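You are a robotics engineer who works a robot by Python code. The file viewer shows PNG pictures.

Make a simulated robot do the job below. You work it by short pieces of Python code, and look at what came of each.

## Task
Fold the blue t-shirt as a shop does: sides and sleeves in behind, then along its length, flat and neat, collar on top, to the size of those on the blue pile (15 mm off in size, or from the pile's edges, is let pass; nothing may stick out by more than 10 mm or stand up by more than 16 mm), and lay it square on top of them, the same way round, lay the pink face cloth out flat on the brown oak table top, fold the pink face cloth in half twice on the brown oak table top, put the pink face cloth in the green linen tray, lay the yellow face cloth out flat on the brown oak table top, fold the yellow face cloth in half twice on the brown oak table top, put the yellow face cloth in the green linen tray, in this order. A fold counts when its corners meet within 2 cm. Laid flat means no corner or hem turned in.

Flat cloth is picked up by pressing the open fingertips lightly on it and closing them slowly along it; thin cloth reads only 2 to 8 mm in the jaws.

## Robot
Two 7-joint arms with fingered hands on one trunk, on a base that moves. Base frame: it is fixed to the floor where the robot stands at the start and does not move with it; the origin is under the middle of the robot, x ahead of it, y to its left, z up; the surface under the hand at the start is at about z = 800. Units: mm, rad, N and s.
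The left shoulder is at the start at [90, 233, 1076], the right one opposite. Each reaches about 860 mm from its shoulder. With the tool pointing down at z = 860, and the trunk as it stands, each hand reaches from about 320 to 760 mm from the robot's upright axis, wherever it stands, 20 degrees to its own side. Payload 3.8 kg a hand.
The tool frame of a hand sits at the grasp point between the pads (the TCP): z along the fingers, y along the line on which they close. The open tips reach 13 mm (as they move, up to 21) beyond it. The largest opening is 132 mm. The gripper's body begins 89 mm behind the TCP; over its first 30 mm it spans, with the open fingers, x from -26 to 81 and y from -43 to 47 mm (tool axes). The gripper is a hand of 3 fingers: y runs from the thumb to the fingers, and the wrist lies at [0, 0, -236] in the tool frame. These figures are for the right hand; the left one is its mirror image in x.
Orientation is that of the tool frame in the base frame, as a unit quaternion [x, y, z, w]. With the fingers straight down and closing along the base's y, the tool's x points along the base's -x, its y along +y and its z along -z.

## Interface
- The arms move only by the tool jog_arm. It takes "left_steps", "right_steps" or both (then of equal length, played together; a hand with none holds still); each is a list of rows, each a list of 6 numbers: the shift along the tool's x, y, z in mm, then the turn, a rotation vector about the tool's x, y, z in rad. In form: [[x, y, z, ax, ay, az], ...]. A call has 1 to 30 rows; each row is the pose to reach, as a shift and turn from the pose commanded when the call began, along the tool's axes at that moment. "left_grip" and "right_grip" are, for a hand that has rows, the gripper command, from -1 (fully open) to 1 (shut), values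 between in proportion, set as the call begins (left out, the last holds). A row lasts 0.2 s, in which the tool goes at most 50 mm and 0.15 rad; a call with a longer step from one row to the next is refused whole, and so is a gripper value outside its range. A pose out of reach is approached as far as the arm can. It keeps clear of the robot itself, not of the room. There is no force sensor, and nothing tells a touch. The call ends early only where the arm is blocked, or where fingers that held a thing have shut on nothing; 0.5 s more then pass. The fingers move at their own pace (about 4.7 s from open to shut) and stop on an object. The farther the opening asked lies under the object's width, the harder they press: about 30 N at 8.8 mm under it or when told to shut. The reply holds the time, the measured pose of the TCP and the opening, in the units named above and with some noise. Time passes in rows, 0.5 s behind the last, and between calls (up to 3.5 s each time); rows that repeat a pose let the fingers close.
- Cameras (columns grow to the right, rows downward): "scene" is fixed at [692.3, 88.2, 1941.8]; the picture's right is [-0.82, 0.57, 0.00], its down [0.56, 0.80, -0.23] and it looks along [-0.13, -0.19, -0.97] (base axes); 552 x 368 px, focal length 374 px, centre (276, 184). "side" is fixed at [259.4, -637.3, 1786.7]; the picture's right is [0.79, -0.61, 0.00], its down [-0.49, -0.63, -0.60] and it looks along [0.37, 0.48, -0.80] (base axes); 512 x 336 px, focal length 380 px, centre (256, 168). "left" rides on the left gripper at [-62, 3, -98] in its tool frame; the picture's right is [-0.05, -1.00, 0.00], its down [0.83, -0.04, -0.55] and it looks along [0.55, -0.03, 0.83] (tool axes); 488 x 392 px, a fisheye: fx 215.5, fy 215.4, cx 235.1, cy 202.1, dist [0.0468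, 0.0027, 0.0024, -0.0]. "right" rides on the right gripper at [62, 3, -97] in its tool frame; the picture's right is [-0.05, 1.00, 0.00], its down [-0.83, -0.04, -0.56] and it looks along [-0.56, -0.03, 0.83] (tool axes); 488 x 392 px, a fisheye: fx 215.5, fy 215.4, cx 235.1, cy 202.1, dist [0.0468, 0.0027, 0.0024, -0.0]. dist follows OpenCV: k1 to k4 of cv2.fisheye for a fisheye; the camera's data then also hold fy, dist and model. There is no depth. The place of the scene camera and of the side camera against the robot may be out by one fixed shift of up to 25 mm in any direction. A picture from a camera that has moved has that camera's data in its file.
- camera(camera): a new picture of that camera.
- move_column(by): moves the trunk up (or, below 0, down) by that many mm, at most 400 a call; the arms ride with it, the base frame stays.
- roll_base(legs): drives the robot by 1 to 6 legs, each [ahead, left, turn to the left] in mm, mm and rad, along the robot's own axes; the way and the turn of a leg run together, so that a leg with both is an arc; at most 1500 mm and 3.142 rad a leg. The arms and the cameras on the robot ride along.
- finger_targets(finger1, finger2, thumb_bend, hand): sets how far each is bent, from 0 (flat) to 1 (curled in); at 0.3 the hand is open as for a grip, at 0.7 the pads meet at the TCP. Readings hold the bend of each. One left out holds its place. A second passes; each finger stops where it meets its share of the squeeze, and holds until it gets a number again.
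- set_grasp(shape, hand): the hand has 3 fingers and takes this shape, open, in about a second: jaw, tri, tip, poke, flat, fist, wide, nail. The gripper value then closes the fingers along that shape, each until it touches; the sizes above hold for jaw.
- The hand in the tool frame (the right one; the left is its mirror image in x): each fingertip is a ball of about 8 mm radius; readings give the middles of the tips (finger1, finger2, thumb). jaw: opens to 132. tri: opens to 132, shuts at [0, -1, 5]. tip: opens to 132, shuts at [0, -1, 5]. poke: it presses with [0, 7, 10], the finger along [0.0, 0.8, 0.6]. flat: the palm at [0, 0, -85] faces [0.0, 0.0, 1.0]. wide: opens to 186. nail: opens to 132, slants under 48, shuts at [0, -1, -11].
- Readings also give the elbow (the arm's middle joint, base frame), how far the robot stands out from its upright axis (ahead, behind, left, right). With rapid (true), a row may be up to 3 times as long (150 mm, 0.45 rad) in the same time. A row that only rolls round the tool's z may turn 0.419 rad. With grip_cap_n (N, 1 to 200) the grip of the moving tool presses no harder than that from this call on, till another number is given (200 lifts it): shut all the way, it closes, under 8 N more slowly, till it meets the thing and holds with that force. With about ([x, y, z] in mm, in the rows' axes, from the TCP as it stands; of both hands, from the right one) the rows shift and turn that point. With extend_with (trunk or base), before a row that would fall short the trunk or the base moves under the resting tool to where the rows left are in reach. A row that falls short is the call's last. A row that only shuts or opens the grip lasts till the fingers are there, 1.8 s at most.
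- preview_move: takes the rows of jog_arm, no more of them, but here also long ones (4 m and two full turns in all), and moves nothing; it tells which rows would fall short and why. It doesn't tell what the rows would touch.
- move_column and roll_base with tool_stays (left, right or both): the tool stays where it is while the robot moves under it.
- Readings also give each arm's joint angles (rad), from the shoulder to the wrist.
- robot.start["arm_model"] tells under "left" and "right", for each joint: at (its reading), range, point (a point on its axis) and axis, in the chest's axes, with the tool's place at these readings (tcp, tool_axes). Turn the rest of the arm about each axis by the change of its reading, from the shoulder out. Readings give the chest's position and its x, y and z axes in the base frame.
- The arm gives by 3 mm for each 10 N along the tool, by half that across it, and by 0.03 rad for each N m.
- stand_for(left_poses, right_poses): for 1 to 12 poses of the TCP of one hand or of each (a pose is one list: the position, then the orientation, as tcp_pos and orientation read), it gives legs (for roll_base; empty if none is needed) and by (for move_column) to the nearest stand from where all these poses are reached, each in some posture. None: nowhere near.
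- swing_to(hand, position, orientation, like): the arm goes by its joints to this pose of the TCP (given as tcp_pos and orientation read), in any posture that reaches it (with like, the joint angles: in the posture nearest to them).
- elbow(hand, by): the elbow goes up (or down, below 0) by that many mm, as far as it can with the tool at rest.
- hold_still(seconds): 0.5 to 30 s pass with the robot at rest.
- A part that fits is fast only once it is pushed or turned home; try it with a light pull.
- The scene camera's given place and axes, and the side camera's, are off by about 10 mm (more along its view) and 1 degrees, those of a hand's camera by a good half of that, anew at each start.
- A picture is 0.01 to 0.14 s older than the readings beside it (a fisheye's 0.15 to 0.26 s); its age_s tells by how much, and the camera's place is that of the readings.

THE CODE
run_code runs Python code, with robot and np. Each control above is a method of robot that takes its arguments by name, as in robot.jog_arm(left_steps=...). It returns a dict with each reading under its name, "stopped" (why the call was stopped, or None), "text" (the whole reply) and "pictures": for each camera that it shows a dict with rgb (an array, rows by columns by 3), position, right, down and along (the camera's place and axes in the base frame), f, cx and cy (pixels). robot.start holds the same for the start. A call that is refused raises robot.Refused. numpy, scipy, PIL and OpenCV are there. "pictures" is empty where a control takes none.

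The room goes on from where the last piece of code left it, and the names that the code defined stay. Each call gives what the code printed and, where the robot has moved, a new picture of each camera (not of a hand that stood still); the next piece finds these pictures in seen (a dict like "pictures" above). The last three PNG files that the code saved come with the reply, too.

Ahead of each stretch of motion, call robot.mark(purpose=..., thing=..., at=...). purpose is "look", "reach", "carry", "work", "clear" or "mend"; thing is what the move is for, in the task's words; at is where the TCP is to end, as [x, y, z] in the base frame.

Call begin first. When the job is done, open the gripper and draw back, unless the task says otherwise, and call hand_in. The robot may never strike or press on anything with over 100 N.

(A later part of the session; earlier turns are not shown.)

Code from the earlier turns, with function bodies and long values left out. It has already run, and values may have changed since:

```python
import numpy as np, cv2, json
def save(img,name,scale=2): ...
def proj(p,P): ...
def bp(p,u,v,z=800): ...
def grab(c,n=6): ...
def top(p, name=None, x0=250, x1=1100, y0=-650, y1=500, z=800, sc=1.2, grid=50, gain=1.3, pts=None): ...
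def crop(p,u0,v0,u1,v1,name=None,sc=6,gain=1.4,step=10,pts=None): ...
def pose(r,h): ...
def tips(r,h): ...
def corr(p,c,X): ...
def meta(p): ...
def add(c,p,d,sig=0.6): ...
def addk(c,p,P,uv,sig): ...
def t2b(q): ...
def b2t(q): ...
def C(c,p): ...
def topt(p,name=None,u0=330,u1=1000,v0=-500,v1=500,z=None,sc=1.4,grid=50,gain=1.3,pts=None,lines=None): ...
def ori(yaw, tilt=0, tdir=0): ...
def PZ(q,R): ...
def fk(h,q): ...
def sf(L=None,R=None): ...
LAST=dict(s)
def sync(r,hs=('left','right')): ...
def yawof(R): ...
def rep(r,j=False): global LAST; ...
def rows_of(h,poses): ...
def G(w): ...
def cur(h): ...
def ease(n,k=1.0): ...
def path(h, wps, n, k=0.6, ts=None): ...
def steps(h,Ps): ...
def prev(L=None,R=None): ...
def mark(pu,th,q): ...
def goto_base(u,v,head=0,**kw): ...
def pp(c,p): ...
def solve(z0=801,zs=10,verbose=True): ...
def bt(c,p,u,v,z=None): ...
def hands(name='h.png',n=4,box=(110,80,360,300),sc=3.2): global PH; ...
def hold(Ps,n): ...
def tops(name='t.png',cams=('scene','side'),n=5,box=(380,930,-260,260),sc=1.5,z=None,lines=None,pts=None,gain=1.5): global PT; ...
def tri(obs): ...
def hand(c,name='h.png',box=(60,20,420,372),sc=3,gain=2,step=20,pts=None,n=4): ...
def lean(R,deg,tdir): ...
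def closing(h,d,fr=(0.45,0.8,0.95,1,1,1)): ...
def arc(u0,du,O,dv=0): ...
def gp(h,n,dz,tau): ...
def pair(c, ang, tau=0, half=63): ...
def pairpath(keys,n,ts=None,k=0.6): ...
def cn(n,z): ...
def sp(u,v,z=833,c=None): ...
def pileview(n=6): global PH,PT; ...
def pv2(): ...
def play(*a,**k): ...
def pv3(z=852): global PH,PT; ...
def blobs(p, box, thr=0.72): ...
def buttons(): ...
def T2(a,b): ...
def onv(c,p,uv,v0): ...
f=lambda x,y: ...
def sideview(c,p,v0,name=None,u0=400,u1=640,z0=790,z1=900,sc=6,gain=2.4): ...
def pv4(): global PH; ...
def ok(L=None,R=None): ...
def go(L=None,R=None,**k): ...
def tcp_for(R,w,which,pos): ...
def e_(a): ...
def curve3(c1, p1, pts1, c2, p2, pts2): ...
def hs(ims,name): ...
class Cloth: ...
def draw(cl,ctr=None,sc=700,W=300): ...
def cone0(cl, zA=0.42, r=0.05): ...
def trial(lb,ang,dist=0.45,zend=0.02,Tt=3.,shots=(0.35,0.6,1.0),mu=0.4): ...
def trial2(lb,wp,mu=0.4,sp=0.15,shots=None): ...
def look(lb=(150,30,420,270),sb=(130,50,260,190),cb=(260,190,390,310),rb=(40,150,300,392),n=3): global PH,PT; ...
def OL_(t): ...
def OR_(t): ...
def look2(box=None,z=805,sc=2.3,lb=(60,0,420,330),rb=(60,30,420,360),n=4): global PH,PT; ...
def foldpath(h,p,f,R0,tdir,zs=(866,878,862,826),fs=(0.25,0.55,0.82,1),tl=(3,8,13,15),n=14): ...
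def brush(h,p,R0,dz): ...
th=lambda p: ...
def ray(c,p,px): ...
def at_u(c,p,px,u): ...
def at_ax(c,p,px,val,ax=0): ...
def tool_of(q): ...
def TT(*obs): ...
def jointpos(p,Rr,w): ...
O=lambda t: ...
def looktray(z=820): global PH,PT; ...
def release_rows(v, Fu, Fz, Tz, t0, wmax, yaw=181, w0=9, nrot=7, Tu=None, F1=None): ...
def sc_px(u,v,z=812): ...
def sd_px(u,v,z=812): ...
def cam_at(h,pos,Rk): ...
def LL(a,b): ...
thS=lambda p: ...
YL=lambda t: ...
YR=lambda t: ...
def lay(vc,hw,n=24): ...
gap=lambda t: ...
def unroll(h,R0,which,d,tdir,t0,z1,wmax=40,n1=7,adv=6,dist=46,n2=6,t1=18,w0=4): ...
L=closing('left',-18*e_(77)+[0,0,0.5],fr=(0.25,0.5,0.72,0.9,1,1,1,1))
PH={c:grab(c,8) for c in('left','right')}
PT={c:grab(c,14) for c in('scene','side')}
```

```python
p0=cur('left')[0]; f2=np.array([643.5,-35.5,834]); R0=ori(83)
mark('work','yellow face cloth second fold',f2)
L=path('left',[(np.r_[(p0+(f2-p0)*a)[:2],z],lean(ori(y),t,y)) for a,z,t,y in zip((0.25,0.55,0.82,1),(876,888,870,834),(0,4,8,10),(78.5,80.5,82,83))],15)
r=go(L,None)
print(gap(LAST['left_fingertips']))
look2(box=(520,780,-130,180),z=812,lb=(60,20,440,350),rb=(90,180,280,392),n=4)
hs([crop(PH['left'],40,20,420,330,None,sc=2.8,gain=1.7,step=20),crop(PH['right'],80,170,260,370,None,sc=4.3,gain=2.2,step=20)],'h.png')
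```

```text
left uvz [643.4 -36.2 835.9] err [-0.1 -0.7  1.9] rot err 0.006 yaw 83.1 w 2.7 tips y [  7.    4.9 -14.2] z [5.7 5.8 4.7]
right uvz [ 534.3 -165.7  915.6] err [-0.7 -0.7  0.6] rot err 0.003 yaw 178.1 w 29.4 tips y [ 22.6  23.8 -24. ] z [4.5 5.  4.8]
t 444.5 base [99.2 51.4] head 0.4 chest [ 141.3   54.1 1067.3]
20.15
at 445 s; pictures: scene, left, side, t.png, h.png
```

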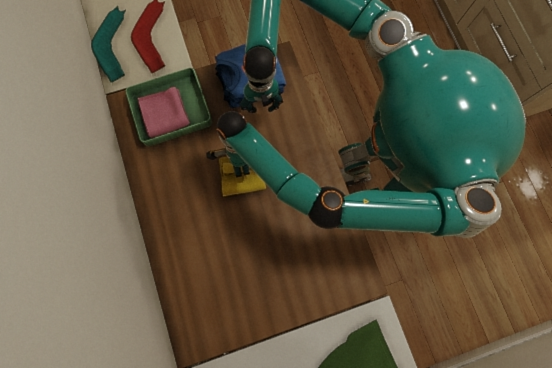

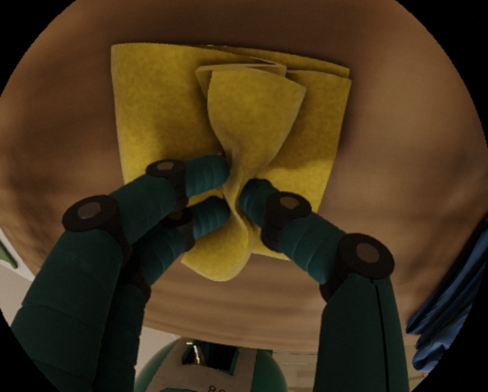

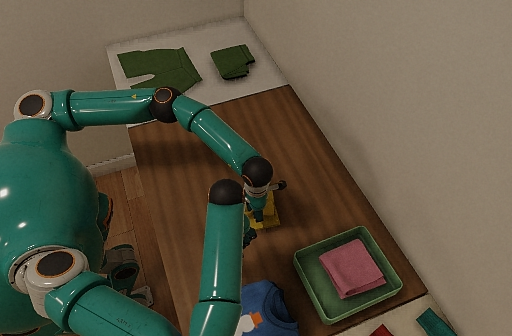

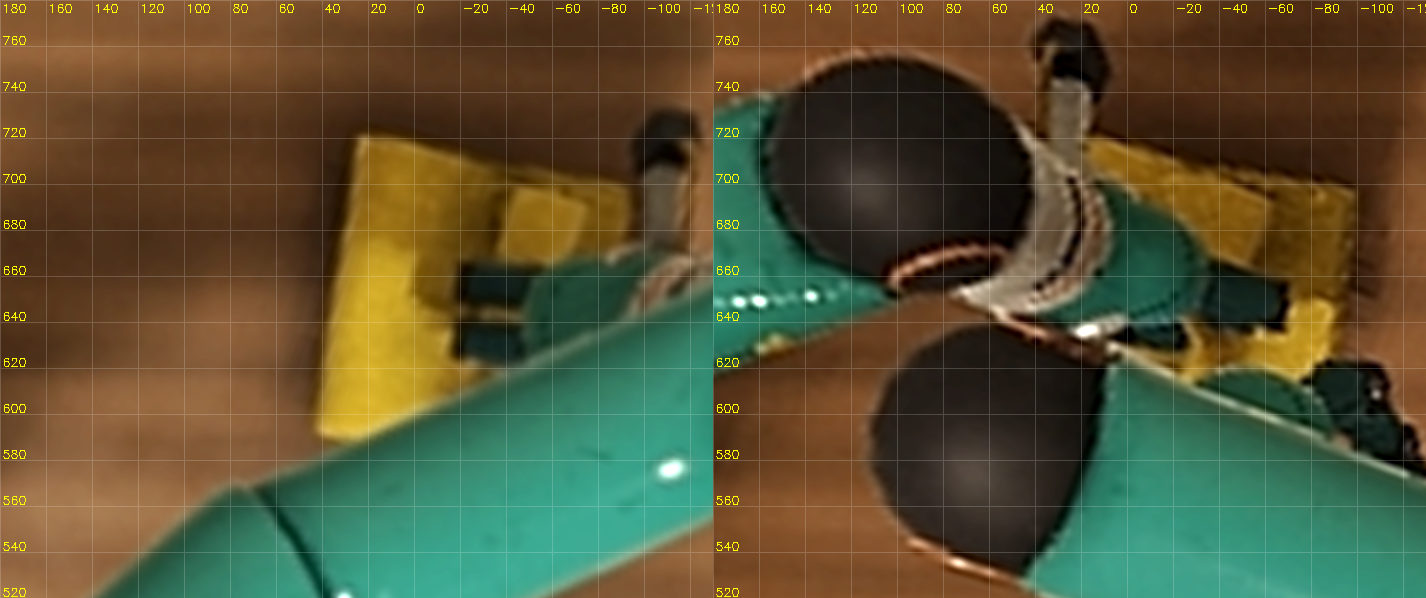

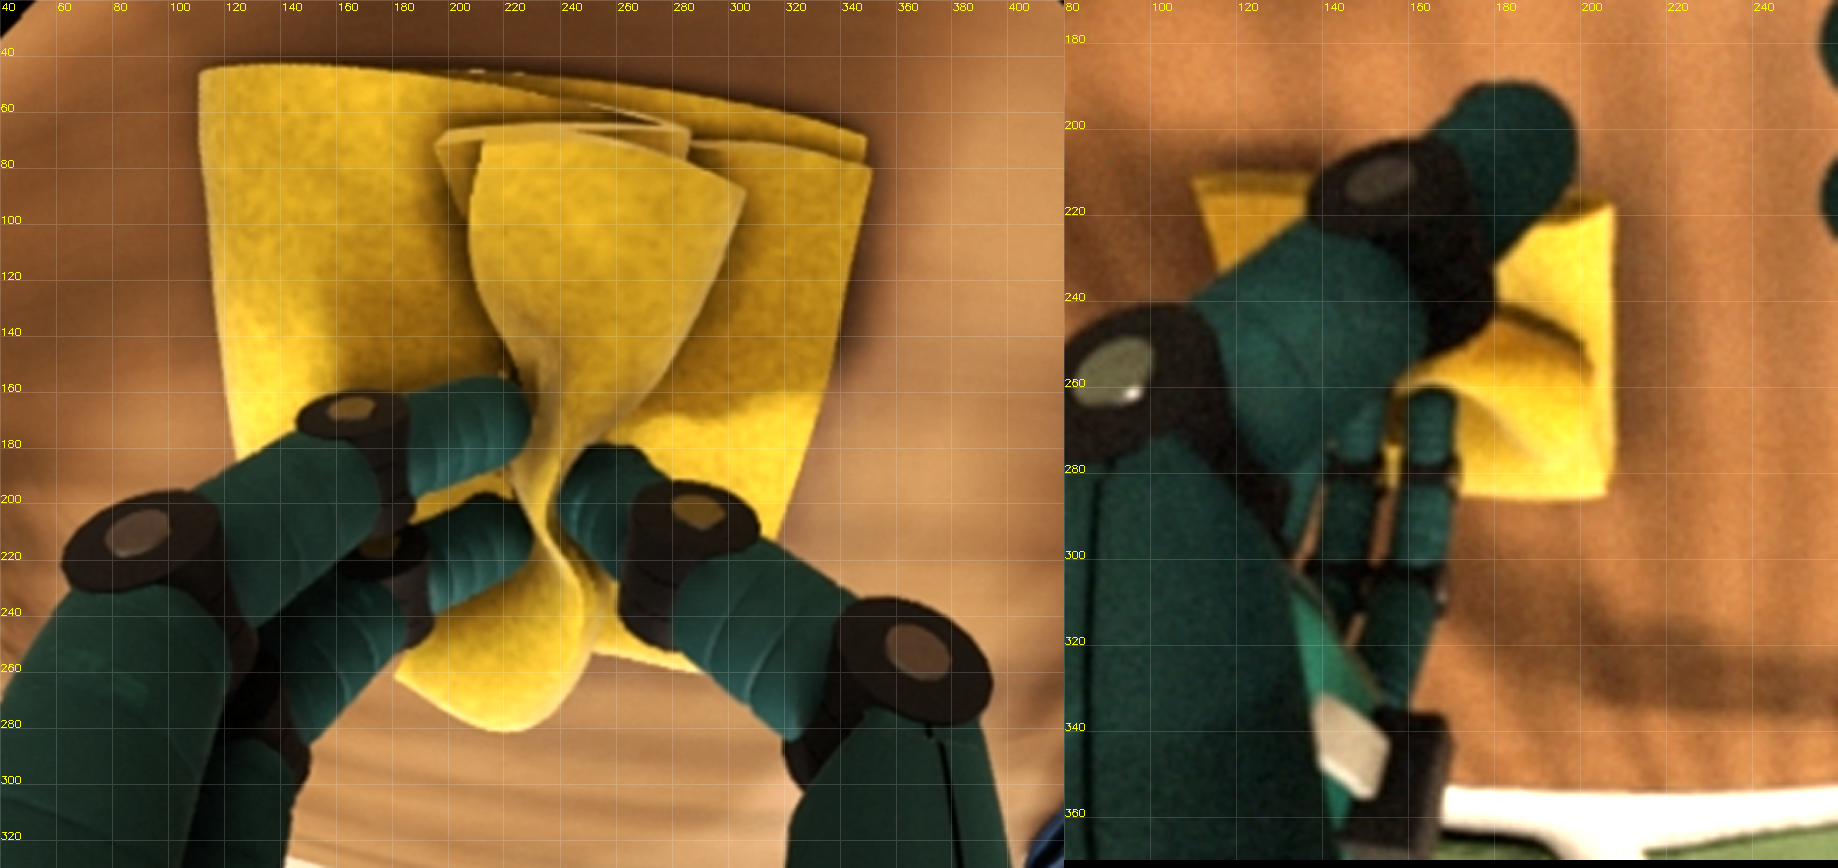

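```python
print(b2t(PH['left']['position']))
P_=lambda px,z:bt('left',PH['left'],*px,z).round(1)
for nm,px,zs in(('spine far',(111,46),(810,815,820)),('spine mid',(122,170),(810,815,820)),('C',(349,69),(804,)),('D',(351,81),(810,815)),('right edge',(330,170),(808,)),('B hairpin',(286,67),(820,826,832)),('B',(196,71),(826,832,840)),('A hairpin',(306,89),(820,826,834)),('A',(212,70),(836,845)),('tube tab tip',(181,262),(835,845,855)),('near edge',(270,256),(810,815))):
    print(nm,[P_(px,z) for z in zs])
Q_=lambda px,z:bt('right',PH['right'],*px,z).round(1)
print('R: C',Q_((110,211),804),'lower tube end',Q_((208,217),810),'spine near',Q_((206,285),815),'tube hairpin',Q_((200,251),825))
```

```text
[702.4 -57.7 933. ]
spine far [array([725.2,  28.1, 810. ]), array([723.8,  24.1, 815. ]), array([722.4,  20. , 820. ])]
spine mid [array([646.7,  41.4, 810. ]), array([648.9,  36.8, 815. ]), array([651.1,  32.1, 820. ])]
C [array([700.8, -97.2, 804. ])]
D [array([694.8, -96.6, 810. ]), array([694.8, -95. , 815. ])]
right edge [array([646.5, -90.9, 808. ])]
B hairpin [array([699.4, -64.8, 820. ]), array([699.1, -64.6, 826. ]), array([698.9, -64.3, 832. ])]
B [array([699.9, -27.1, 826. ]), array([699.6, -29.3, 832. ]), array([699.2, -32.1, 840. ])]
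A hairpin [array([690. , -73.4, 820. ]), array([690.3, -72.6, 826. ]), array([690.7, -71.6, 834. ])]
A [array([699., -37., 836.]), array([698.6, -39.5, 845. ])]
tube tab tip [array([591.9,  -2.2, 835. ]), array([604. ,  -9.1, 845. ]), array([616.2, -16. , 855. ])]
near edge [array([578.7, -58.8, 810. ]), array([584. , -58.9, 815. ])]
R: C [699.4 -93.8 804. ] lower tube end [569.4 -78.2 810. ] spine near [595.   51.4 815. ] tube hairpin [585.2 -37.4 825. ]
at 445 s; pictures: none, as the robot has not moved
```

```python
p0=cur('left')[0]; R0=ori(87.5)
L=path('left',[(p0+12*e_(82)+[0,0,-0.5],lean(R0,10,87.5))],4)
mark('work','yellow face cloth second fold',L[-1][0])
r=go(L,None)
PH={c:grab(c,5) for c in('left','right')}
hs([crop(PH['left'],60,20,420,330,None,sc=2.9,gain=1.7,step=20),crop(PH['right'],80,170,260,370,None,sc=4.3,gain=2.2,step=20)],'h.png')
topt(C('left',PH['left']),'t.png',560,750,-120,70,z=820,sc=4.5,grid=10,gain=1.6);
```

```text
left uvz [645.6 -24.8 835.3] err [ 0.4 -1.2  1.8] rot err 0.005 yaw 87.3 w 2.7 tips y [  7.    4.9 -14.2] z [5.7 5.8 4.7]
right uvz [ 534.3 -165.7  915.6] err [-0.7 -0.7  0.6] rot err 0.006 yaw 178.1 w 29.4 tips y [ 22.6  23.8 -24. ] z [4.5 5.  4.8]
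t 445.8 base [99.2 51.4] head 0.4 chest [ 141.3   54.1 1067.3]
at 446 s; pictures: scene, left, side, h.png, t.png
```

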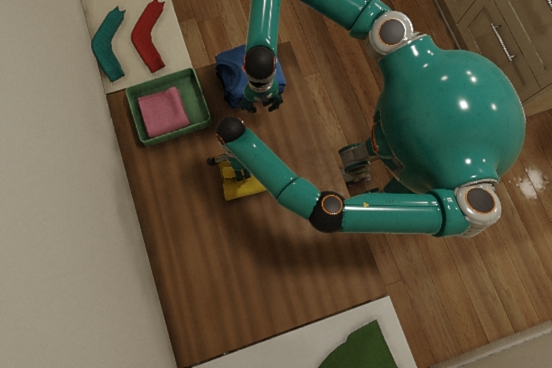

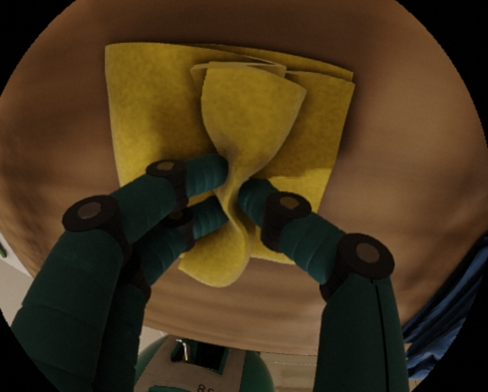

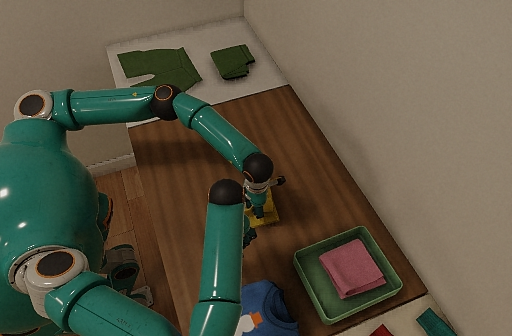

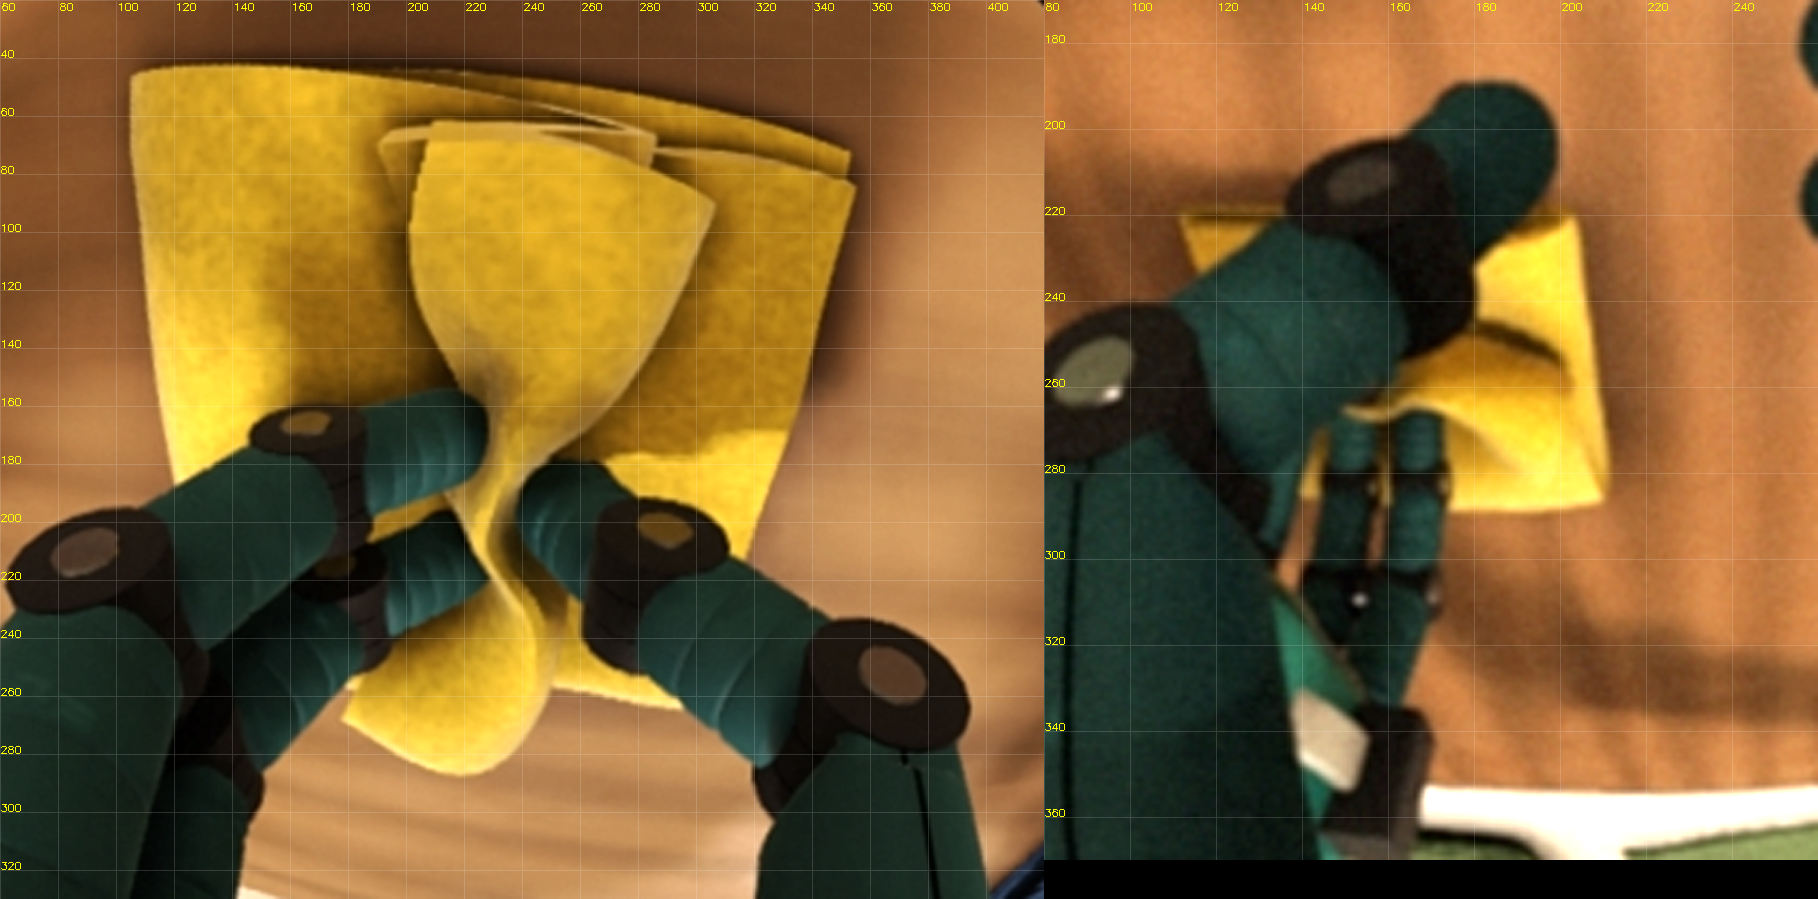

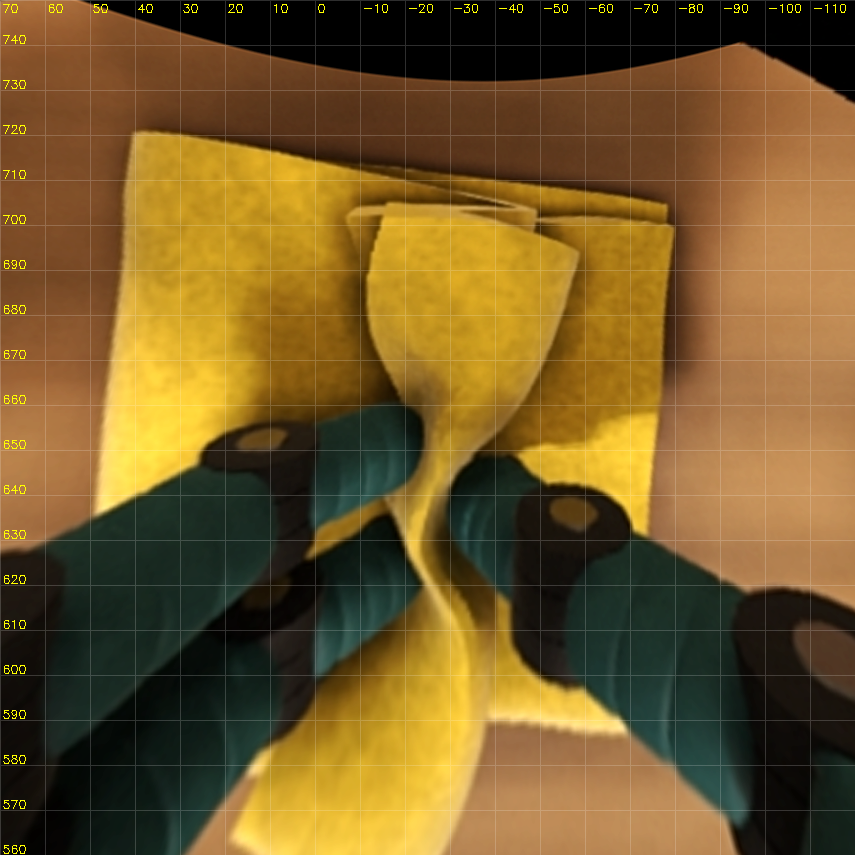

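```python
print('before: spine',P_((105,46),815),'C',P_((353,72),804),'B hairpin',P_((286,66),826),'A hairpin',P_((306,90),826))
p0,R1=cur('left'); e2=e_(86)
L=path('left',[(p0+3*e2+[0,0,14],None),(p0+15*e2+[0,0,26],None),(p0+17*e2+[0,0,16],None),(p0+12*e2+[0,0,3.5],None)],10,k=0.3)
mark('mend','yellow face cloth second fold',L[-1][0])
r=go(L,None)
PH={c:grab(c,5) for c in('left','right')}
hs([crop(PH['left'],60,20,420,330,None,sc=2.9,gain=1.7,step=20),crop(PH['right'],80,170,260,370,None,sc=4.3,gain=2.2,step=20)],'h.png')
topt(C('left',PH['left']),'t.png',560,750,-110,80,z=820,sc=4.5,grid=10,gain=1.6);
```

```text
before: spine [722.   44.9 815. ] C [705.8 -83.4 804. ] B hairpin [703.4 -48.8 826. ] A hairpin [694.4 -57.5 826. ]
left uvz [645.8 -12.7 838.1] err [-0.2 -1.   1.1] rot err 0.006 yaw 87.8 w 2.5 tips y [  7.    4.9 -14.2] z [5.7 5.8 4.7]
right uvz [ 534.3 -165.6  915.6] err [-0.7 -0.6  0.6] rot err 0.004 yaw 178.1 w 29.4 tips y [ 22.6  23.8 -24. ] z [4.5 5.  4.8]
t 448.1 base [99.2 51.4] head 0.4 chest [ 141.3   54.1 1067.3]
at 448 s; pictures: scene, left, side, h.png, t.png
```

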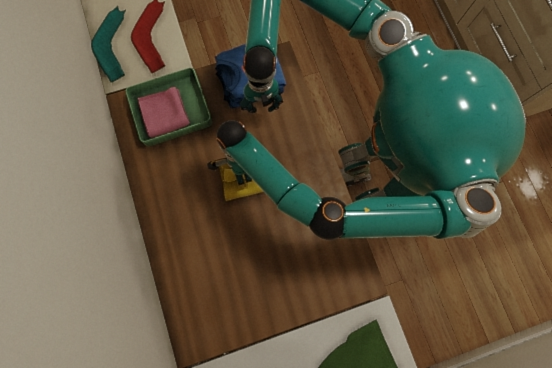

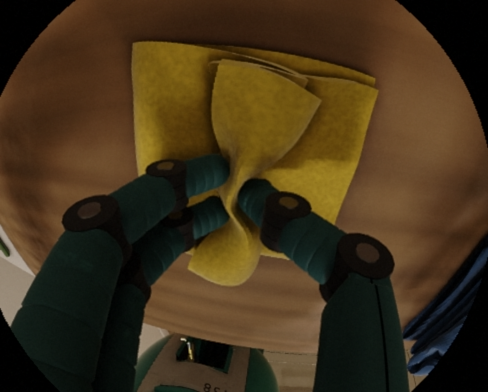

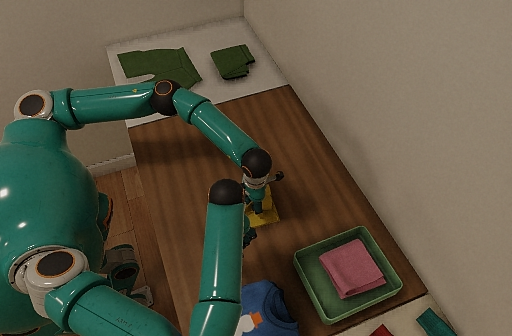

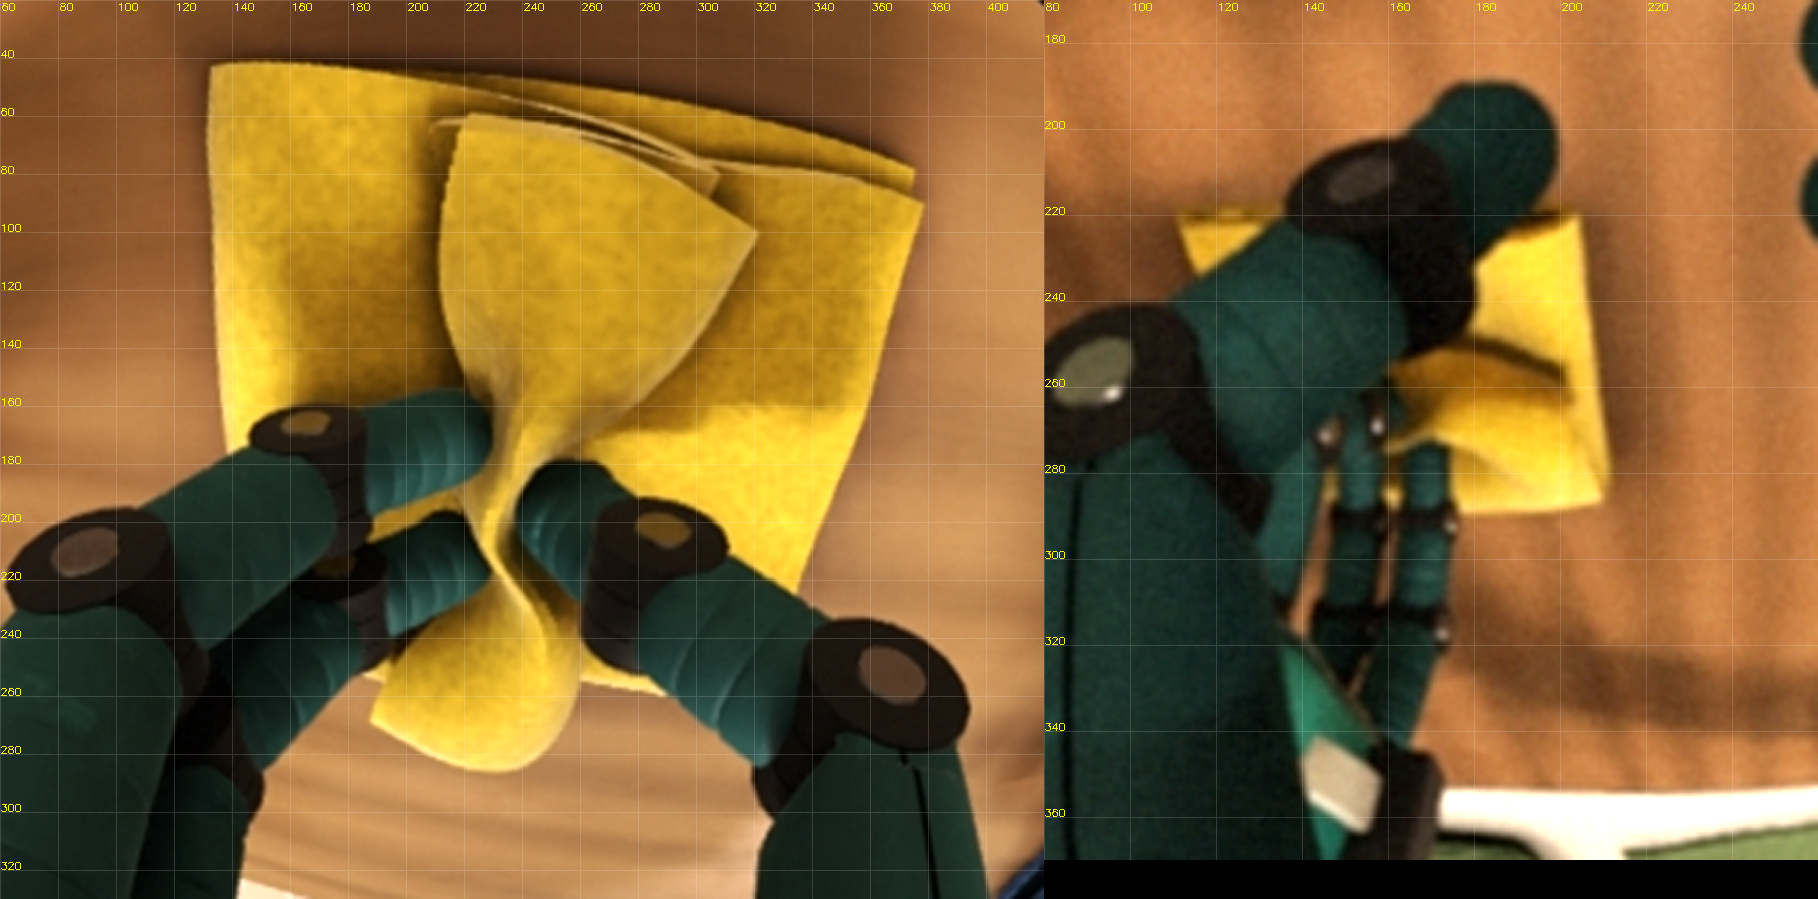

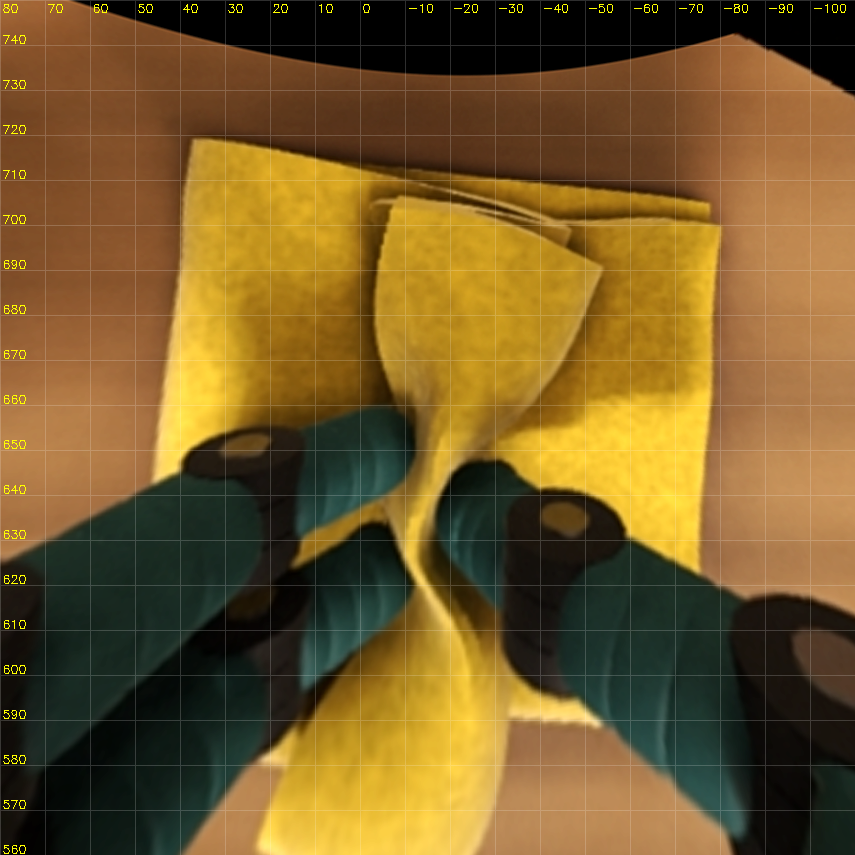

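```python
p0,R1=cur('left'); e2=e_(85)
L=path('left',[(np.r_[(p0+20*e2)[:2],868],lean(ori(87),7,87)),(np.r_[(p0+48*e2)[:2],886],lean(ori(86),4,86)),(np.r_[(p0+80*e2)[:2],887],lean(ori(85),2,85))],9,k=0.4)
mark('mend','yellow face cloth second fold',L[-1][0])
r=go(L,None)
print(gap(LAST['left_fingertips']))
look2(box=(520,780,-130,180),z=806,n=3)
hs([crop(PH['left'],100,20,460,330,None,sc=2.9,gain=1.7,step=20),crop(PH['right'],80,170,260,370,None,sc=4.3,gain=2.2,step=20)],'h.png')
```

```text
left uvz [653.4  67.5 888.5] err [ 0.4 -0.6  1.5] rot err 0.001 yaw 84.9 w 2.5 tips y [  5.7   4.4 -14.2] z [5.  5.9 4.7]
right uvz [ 534.4 -165.4  915.6] err [-0.6 -0.4  0.6] rot err 0.006 yaw 178.1 w 29.4 tips y [ 22.6  23.8 -24. ] z [4.5 5.  4.8]
t 450.3 base [99.2 51.4] head 0.4 chest [ 141.3   54.3 1067.5]
19.25
at 450 s; pictures: scene, left, side, t.png, h.png
```

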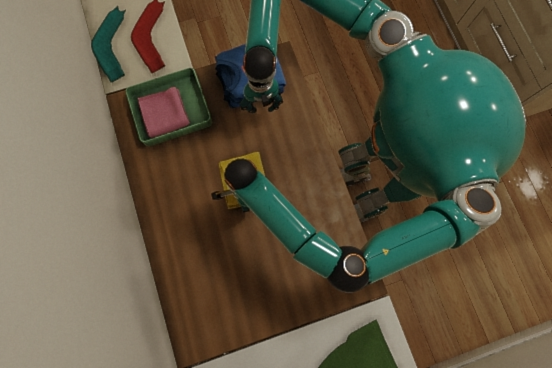

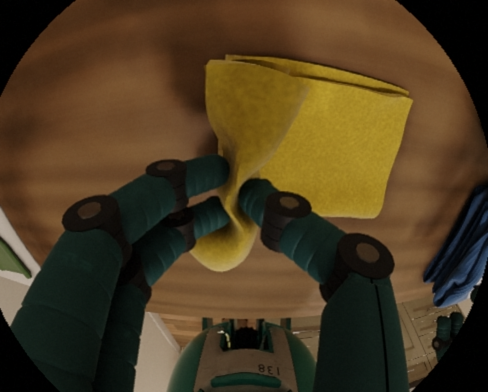

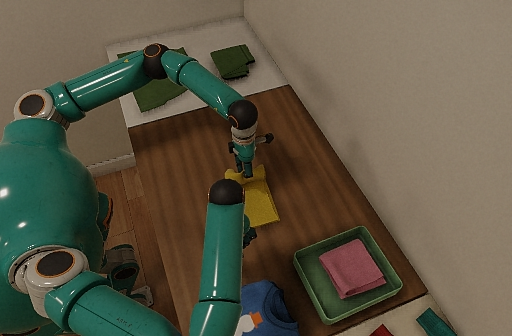

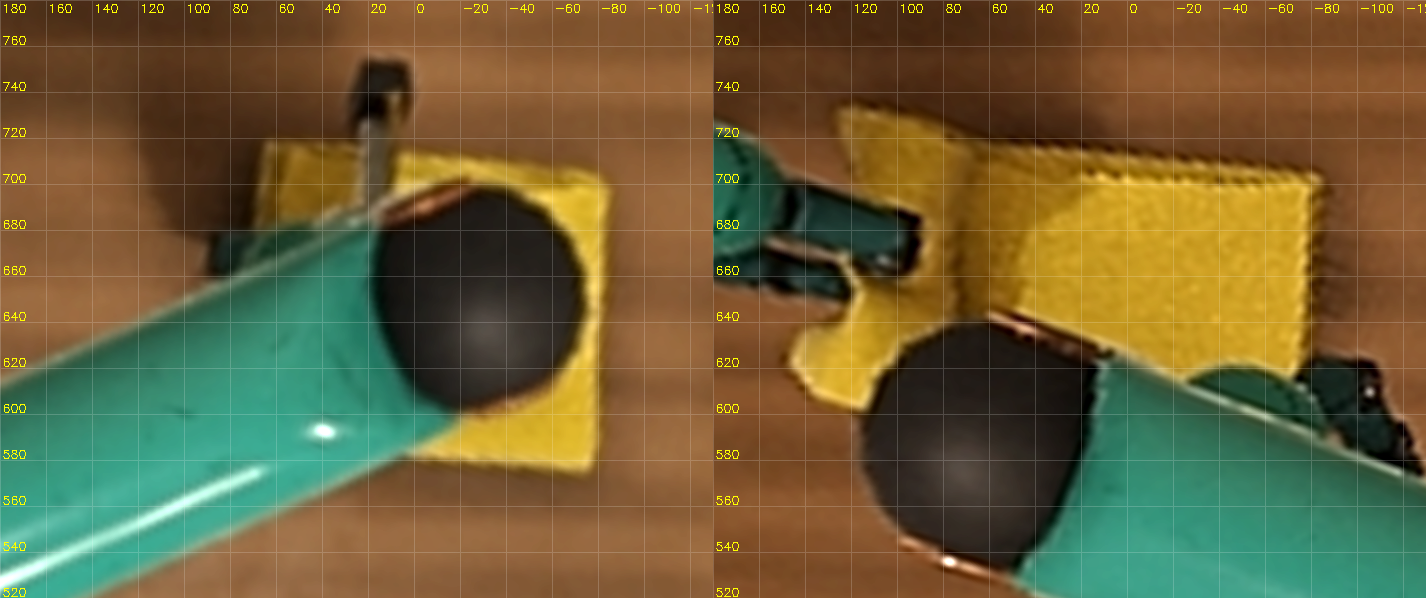

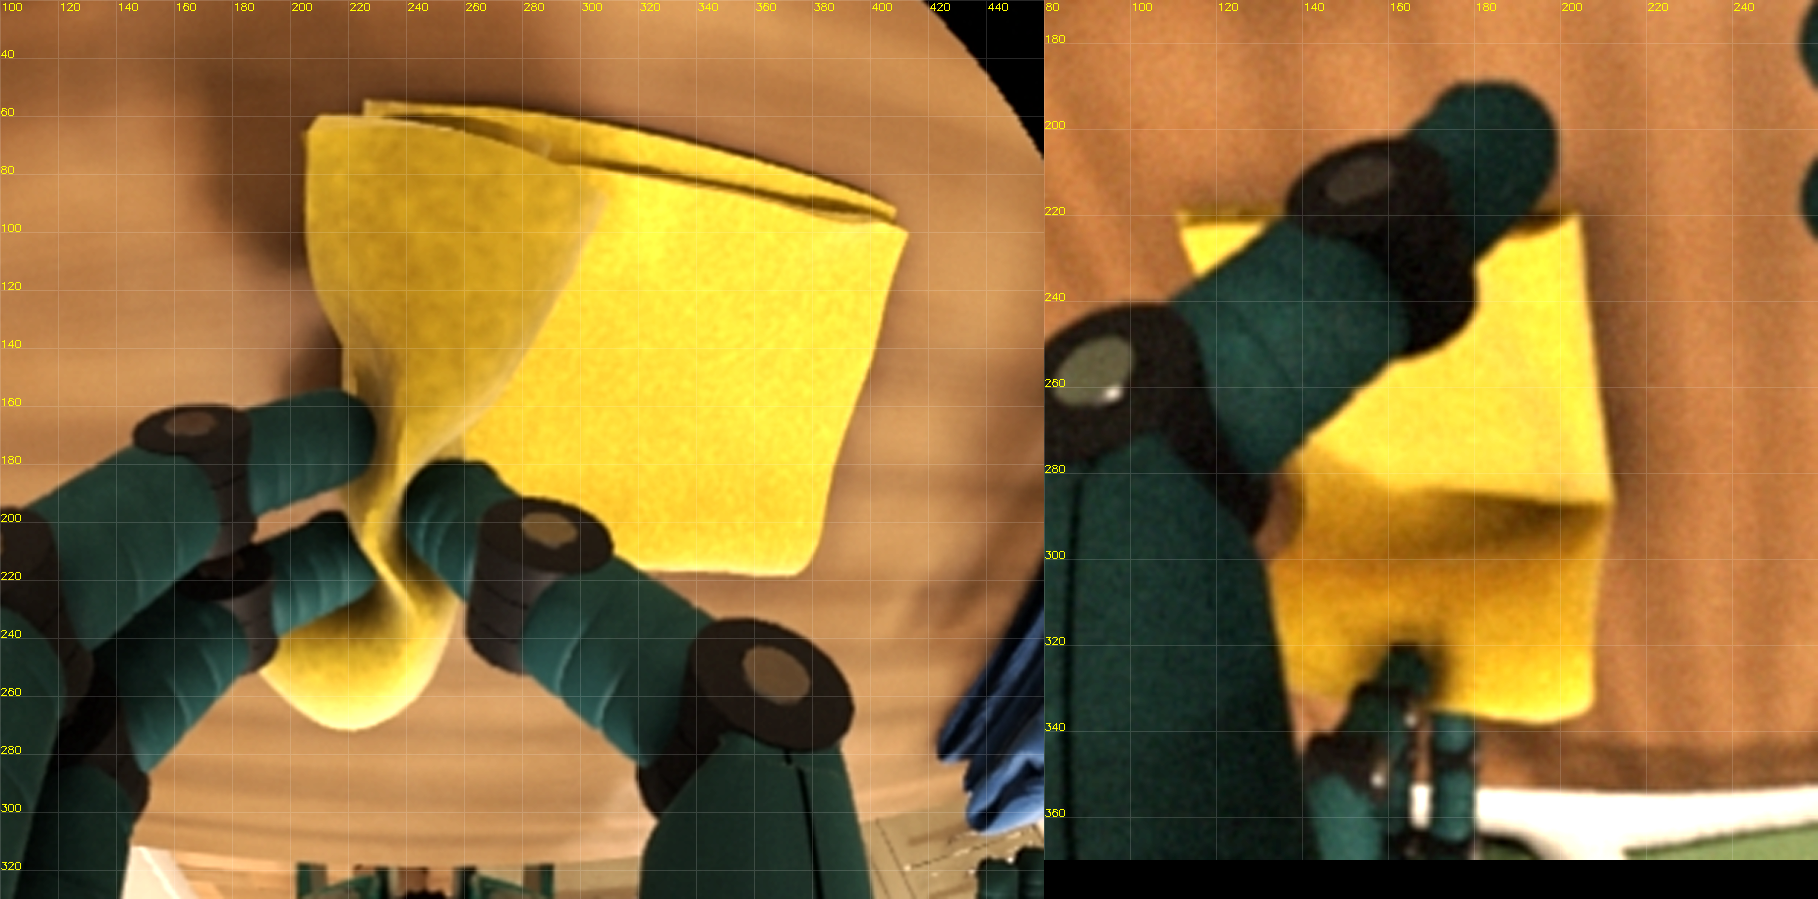

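```python
L=path('left',[((651,42,883),lean(ori(86),5,86)),((648.5,15,868),lean(ori(87),8,87)),((647,-4,848),lean(ori(87.5),10,87.5))],8,k=0.4)
mark('work','yellow face cloth second fold',(646,-13,836))
r=go(L,None)
look2(box=(520,780,-130,180),z=812,n=4)
hs([crop(PH['left'],60,20,420,330,None,sc=2.9,gain=1.7,step=20),topt(C('left',PH['left']),None,560,750,-110,80,z=820,sc=4.5,grid=10,gain=1.6)],'h.png')
```

```text
left uvz [647.1  -4.7 848.6] err [ 0.1 -0.7  0.6] rot err 0.002 yaw 87.5 w 2.5 tips y [  5.8   5.9 -14.2] z [6.  5.9 4.7]
right uvz [ 534.4 -165.5  915.6] err [-0.6 -0.5  0.6] rot err 0.003 yaw 178.1 w 29.4 tips y [ 22.6  23.8 -24. ] z [4.5 5.  4.8]
t 452.5 base [99.2 51.4] head 0.4 chest [ 141.3   54.1 1067.5]
at 452 s; pictures: scene, left, side, t.png, h.png
```

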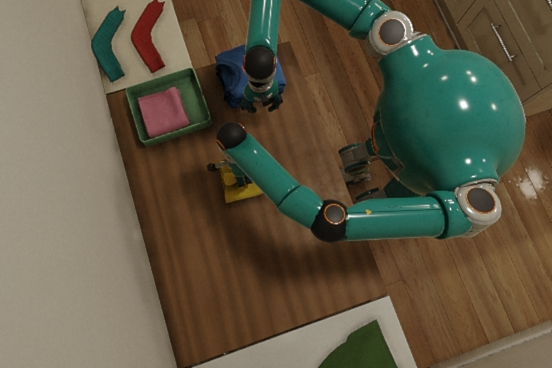

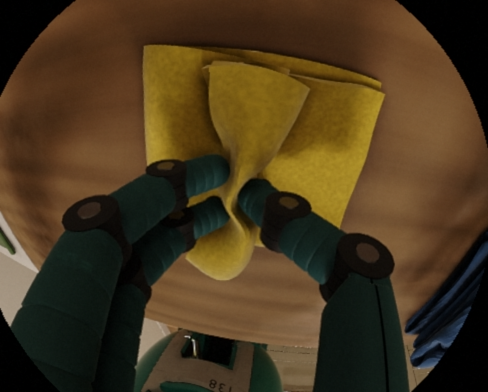

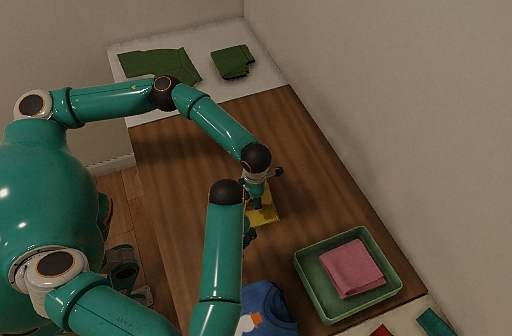

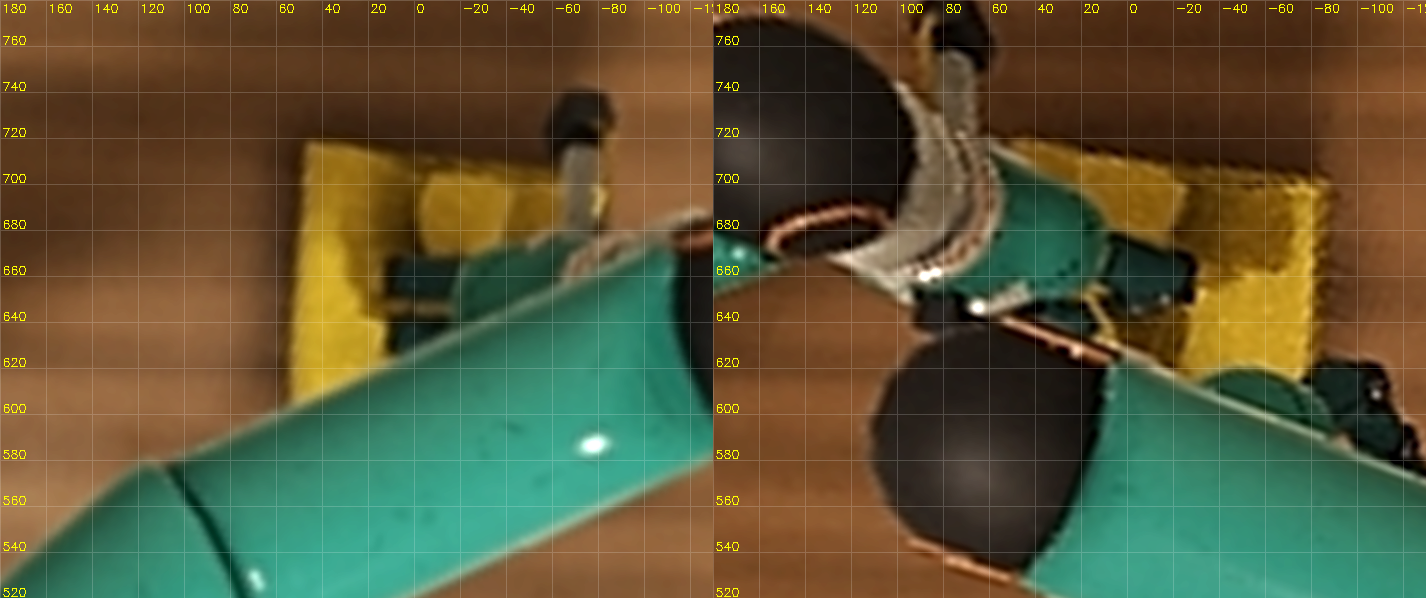

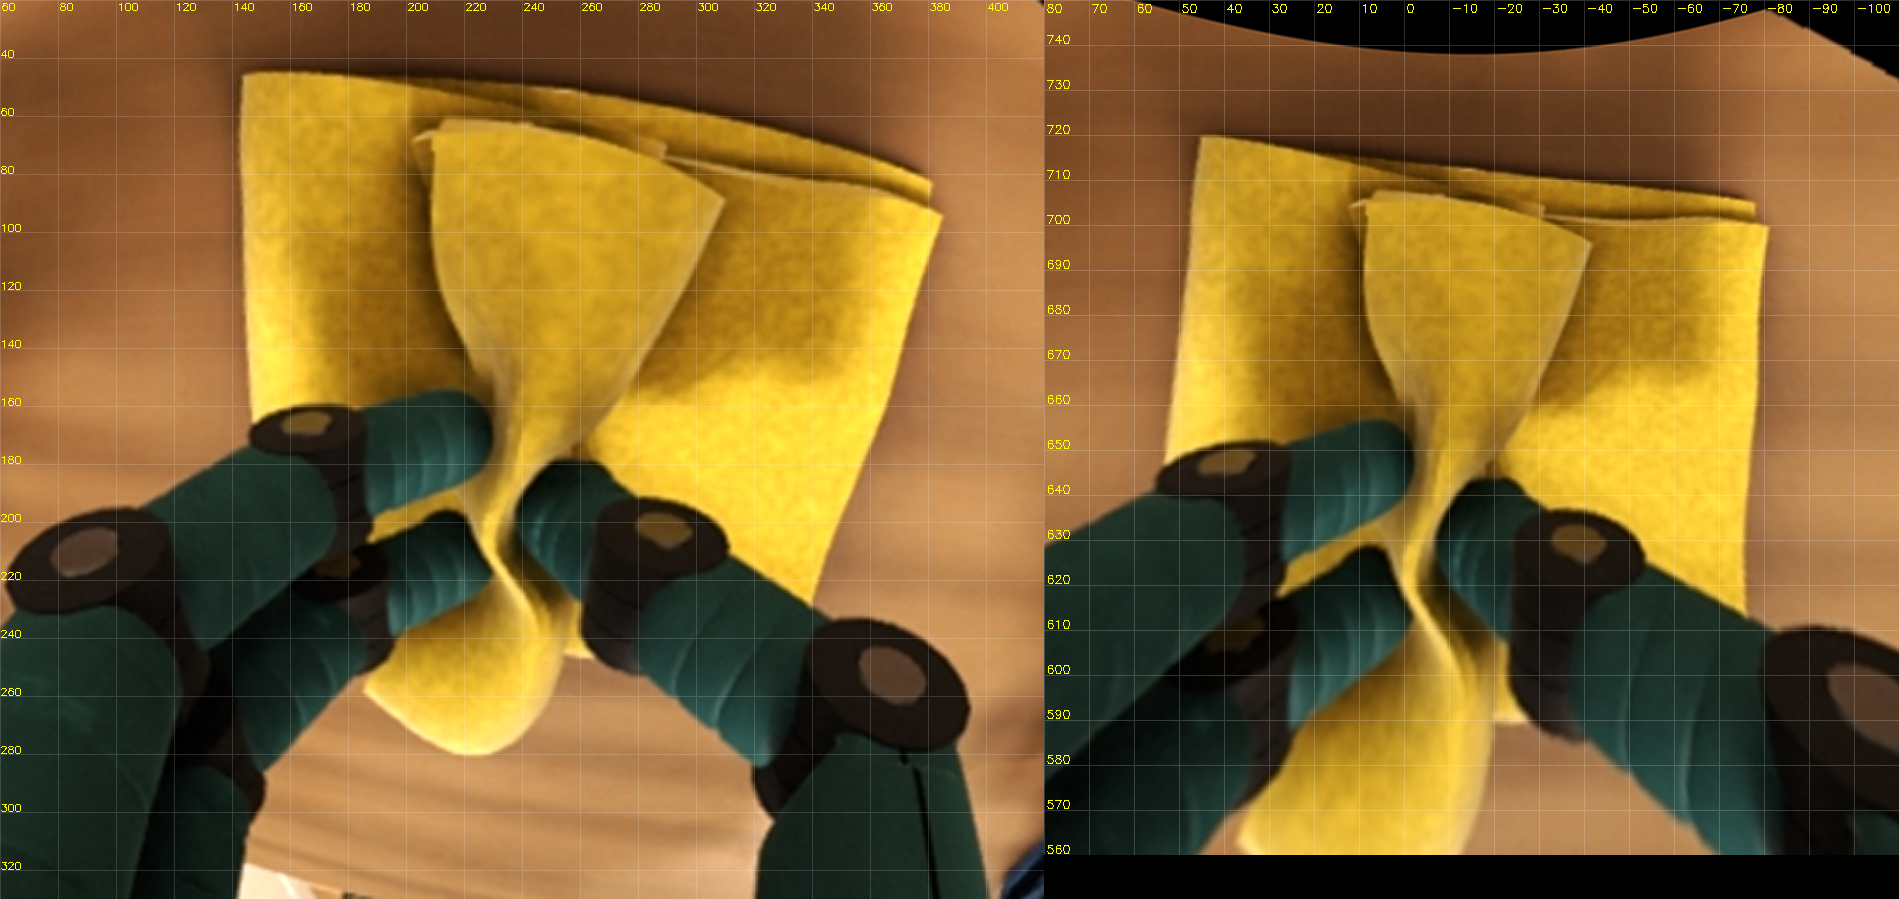

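```python
R0=ori(87); d=e_(266)
L=path('left',[((646.6,-8,837),lean(R0,10,87))],3)
mark('work','yellow face cloth second fold',L[-1][0])
r=go(L,None,quiet=True)
p0,R1=cur('left'); F0=p0+b2t(R1.apply([0,6,6])); print(F0)
L=[]
for i in range(9):
    w=min(4+5.4*(i+1),48); Rk=lean(R0,10-32*min((i+1)/7,1),87)
    L.append((tcp_for(Rk,w,'fingers',F0+[0,0,0.5]+d*max(0,i-4)*2.5),Rk))
r=go(L,None,wl=48)
PH={c:grab(c,4) for c in('left','right')}
hs([crop(PH['left'],20,20,380,330,None,sc=2.9,gain=1.7,step=20),crop(PH['right'],80,170,260,370,None,sc=4.3,gain=2.2,step=20)],'h.png')
```

```text
[647.   -1.1 832.1]
left uvz [644.7 -39.8 850.4] err [-0.1 -1.   1.1] rot err 0.004 yaw 87.1 w 49.4 tips y [ 32.2  32.  -34.3] z [5.1 5.  3.5]
right uvz [ 534.4 -165.5  915.6] err [-0.6 -0.5  0.6] rot err 0.003 yaw 178.1 w 29.4 tips y [ 22.6  23.8 -24. ] z [4.5 5.  4.8]
t 455.4 base [99.2 51.4] head 0.4 chest [ 141.4   54.2 1067.5]
at 455 s; pictures: scene, left, side, h.png
```

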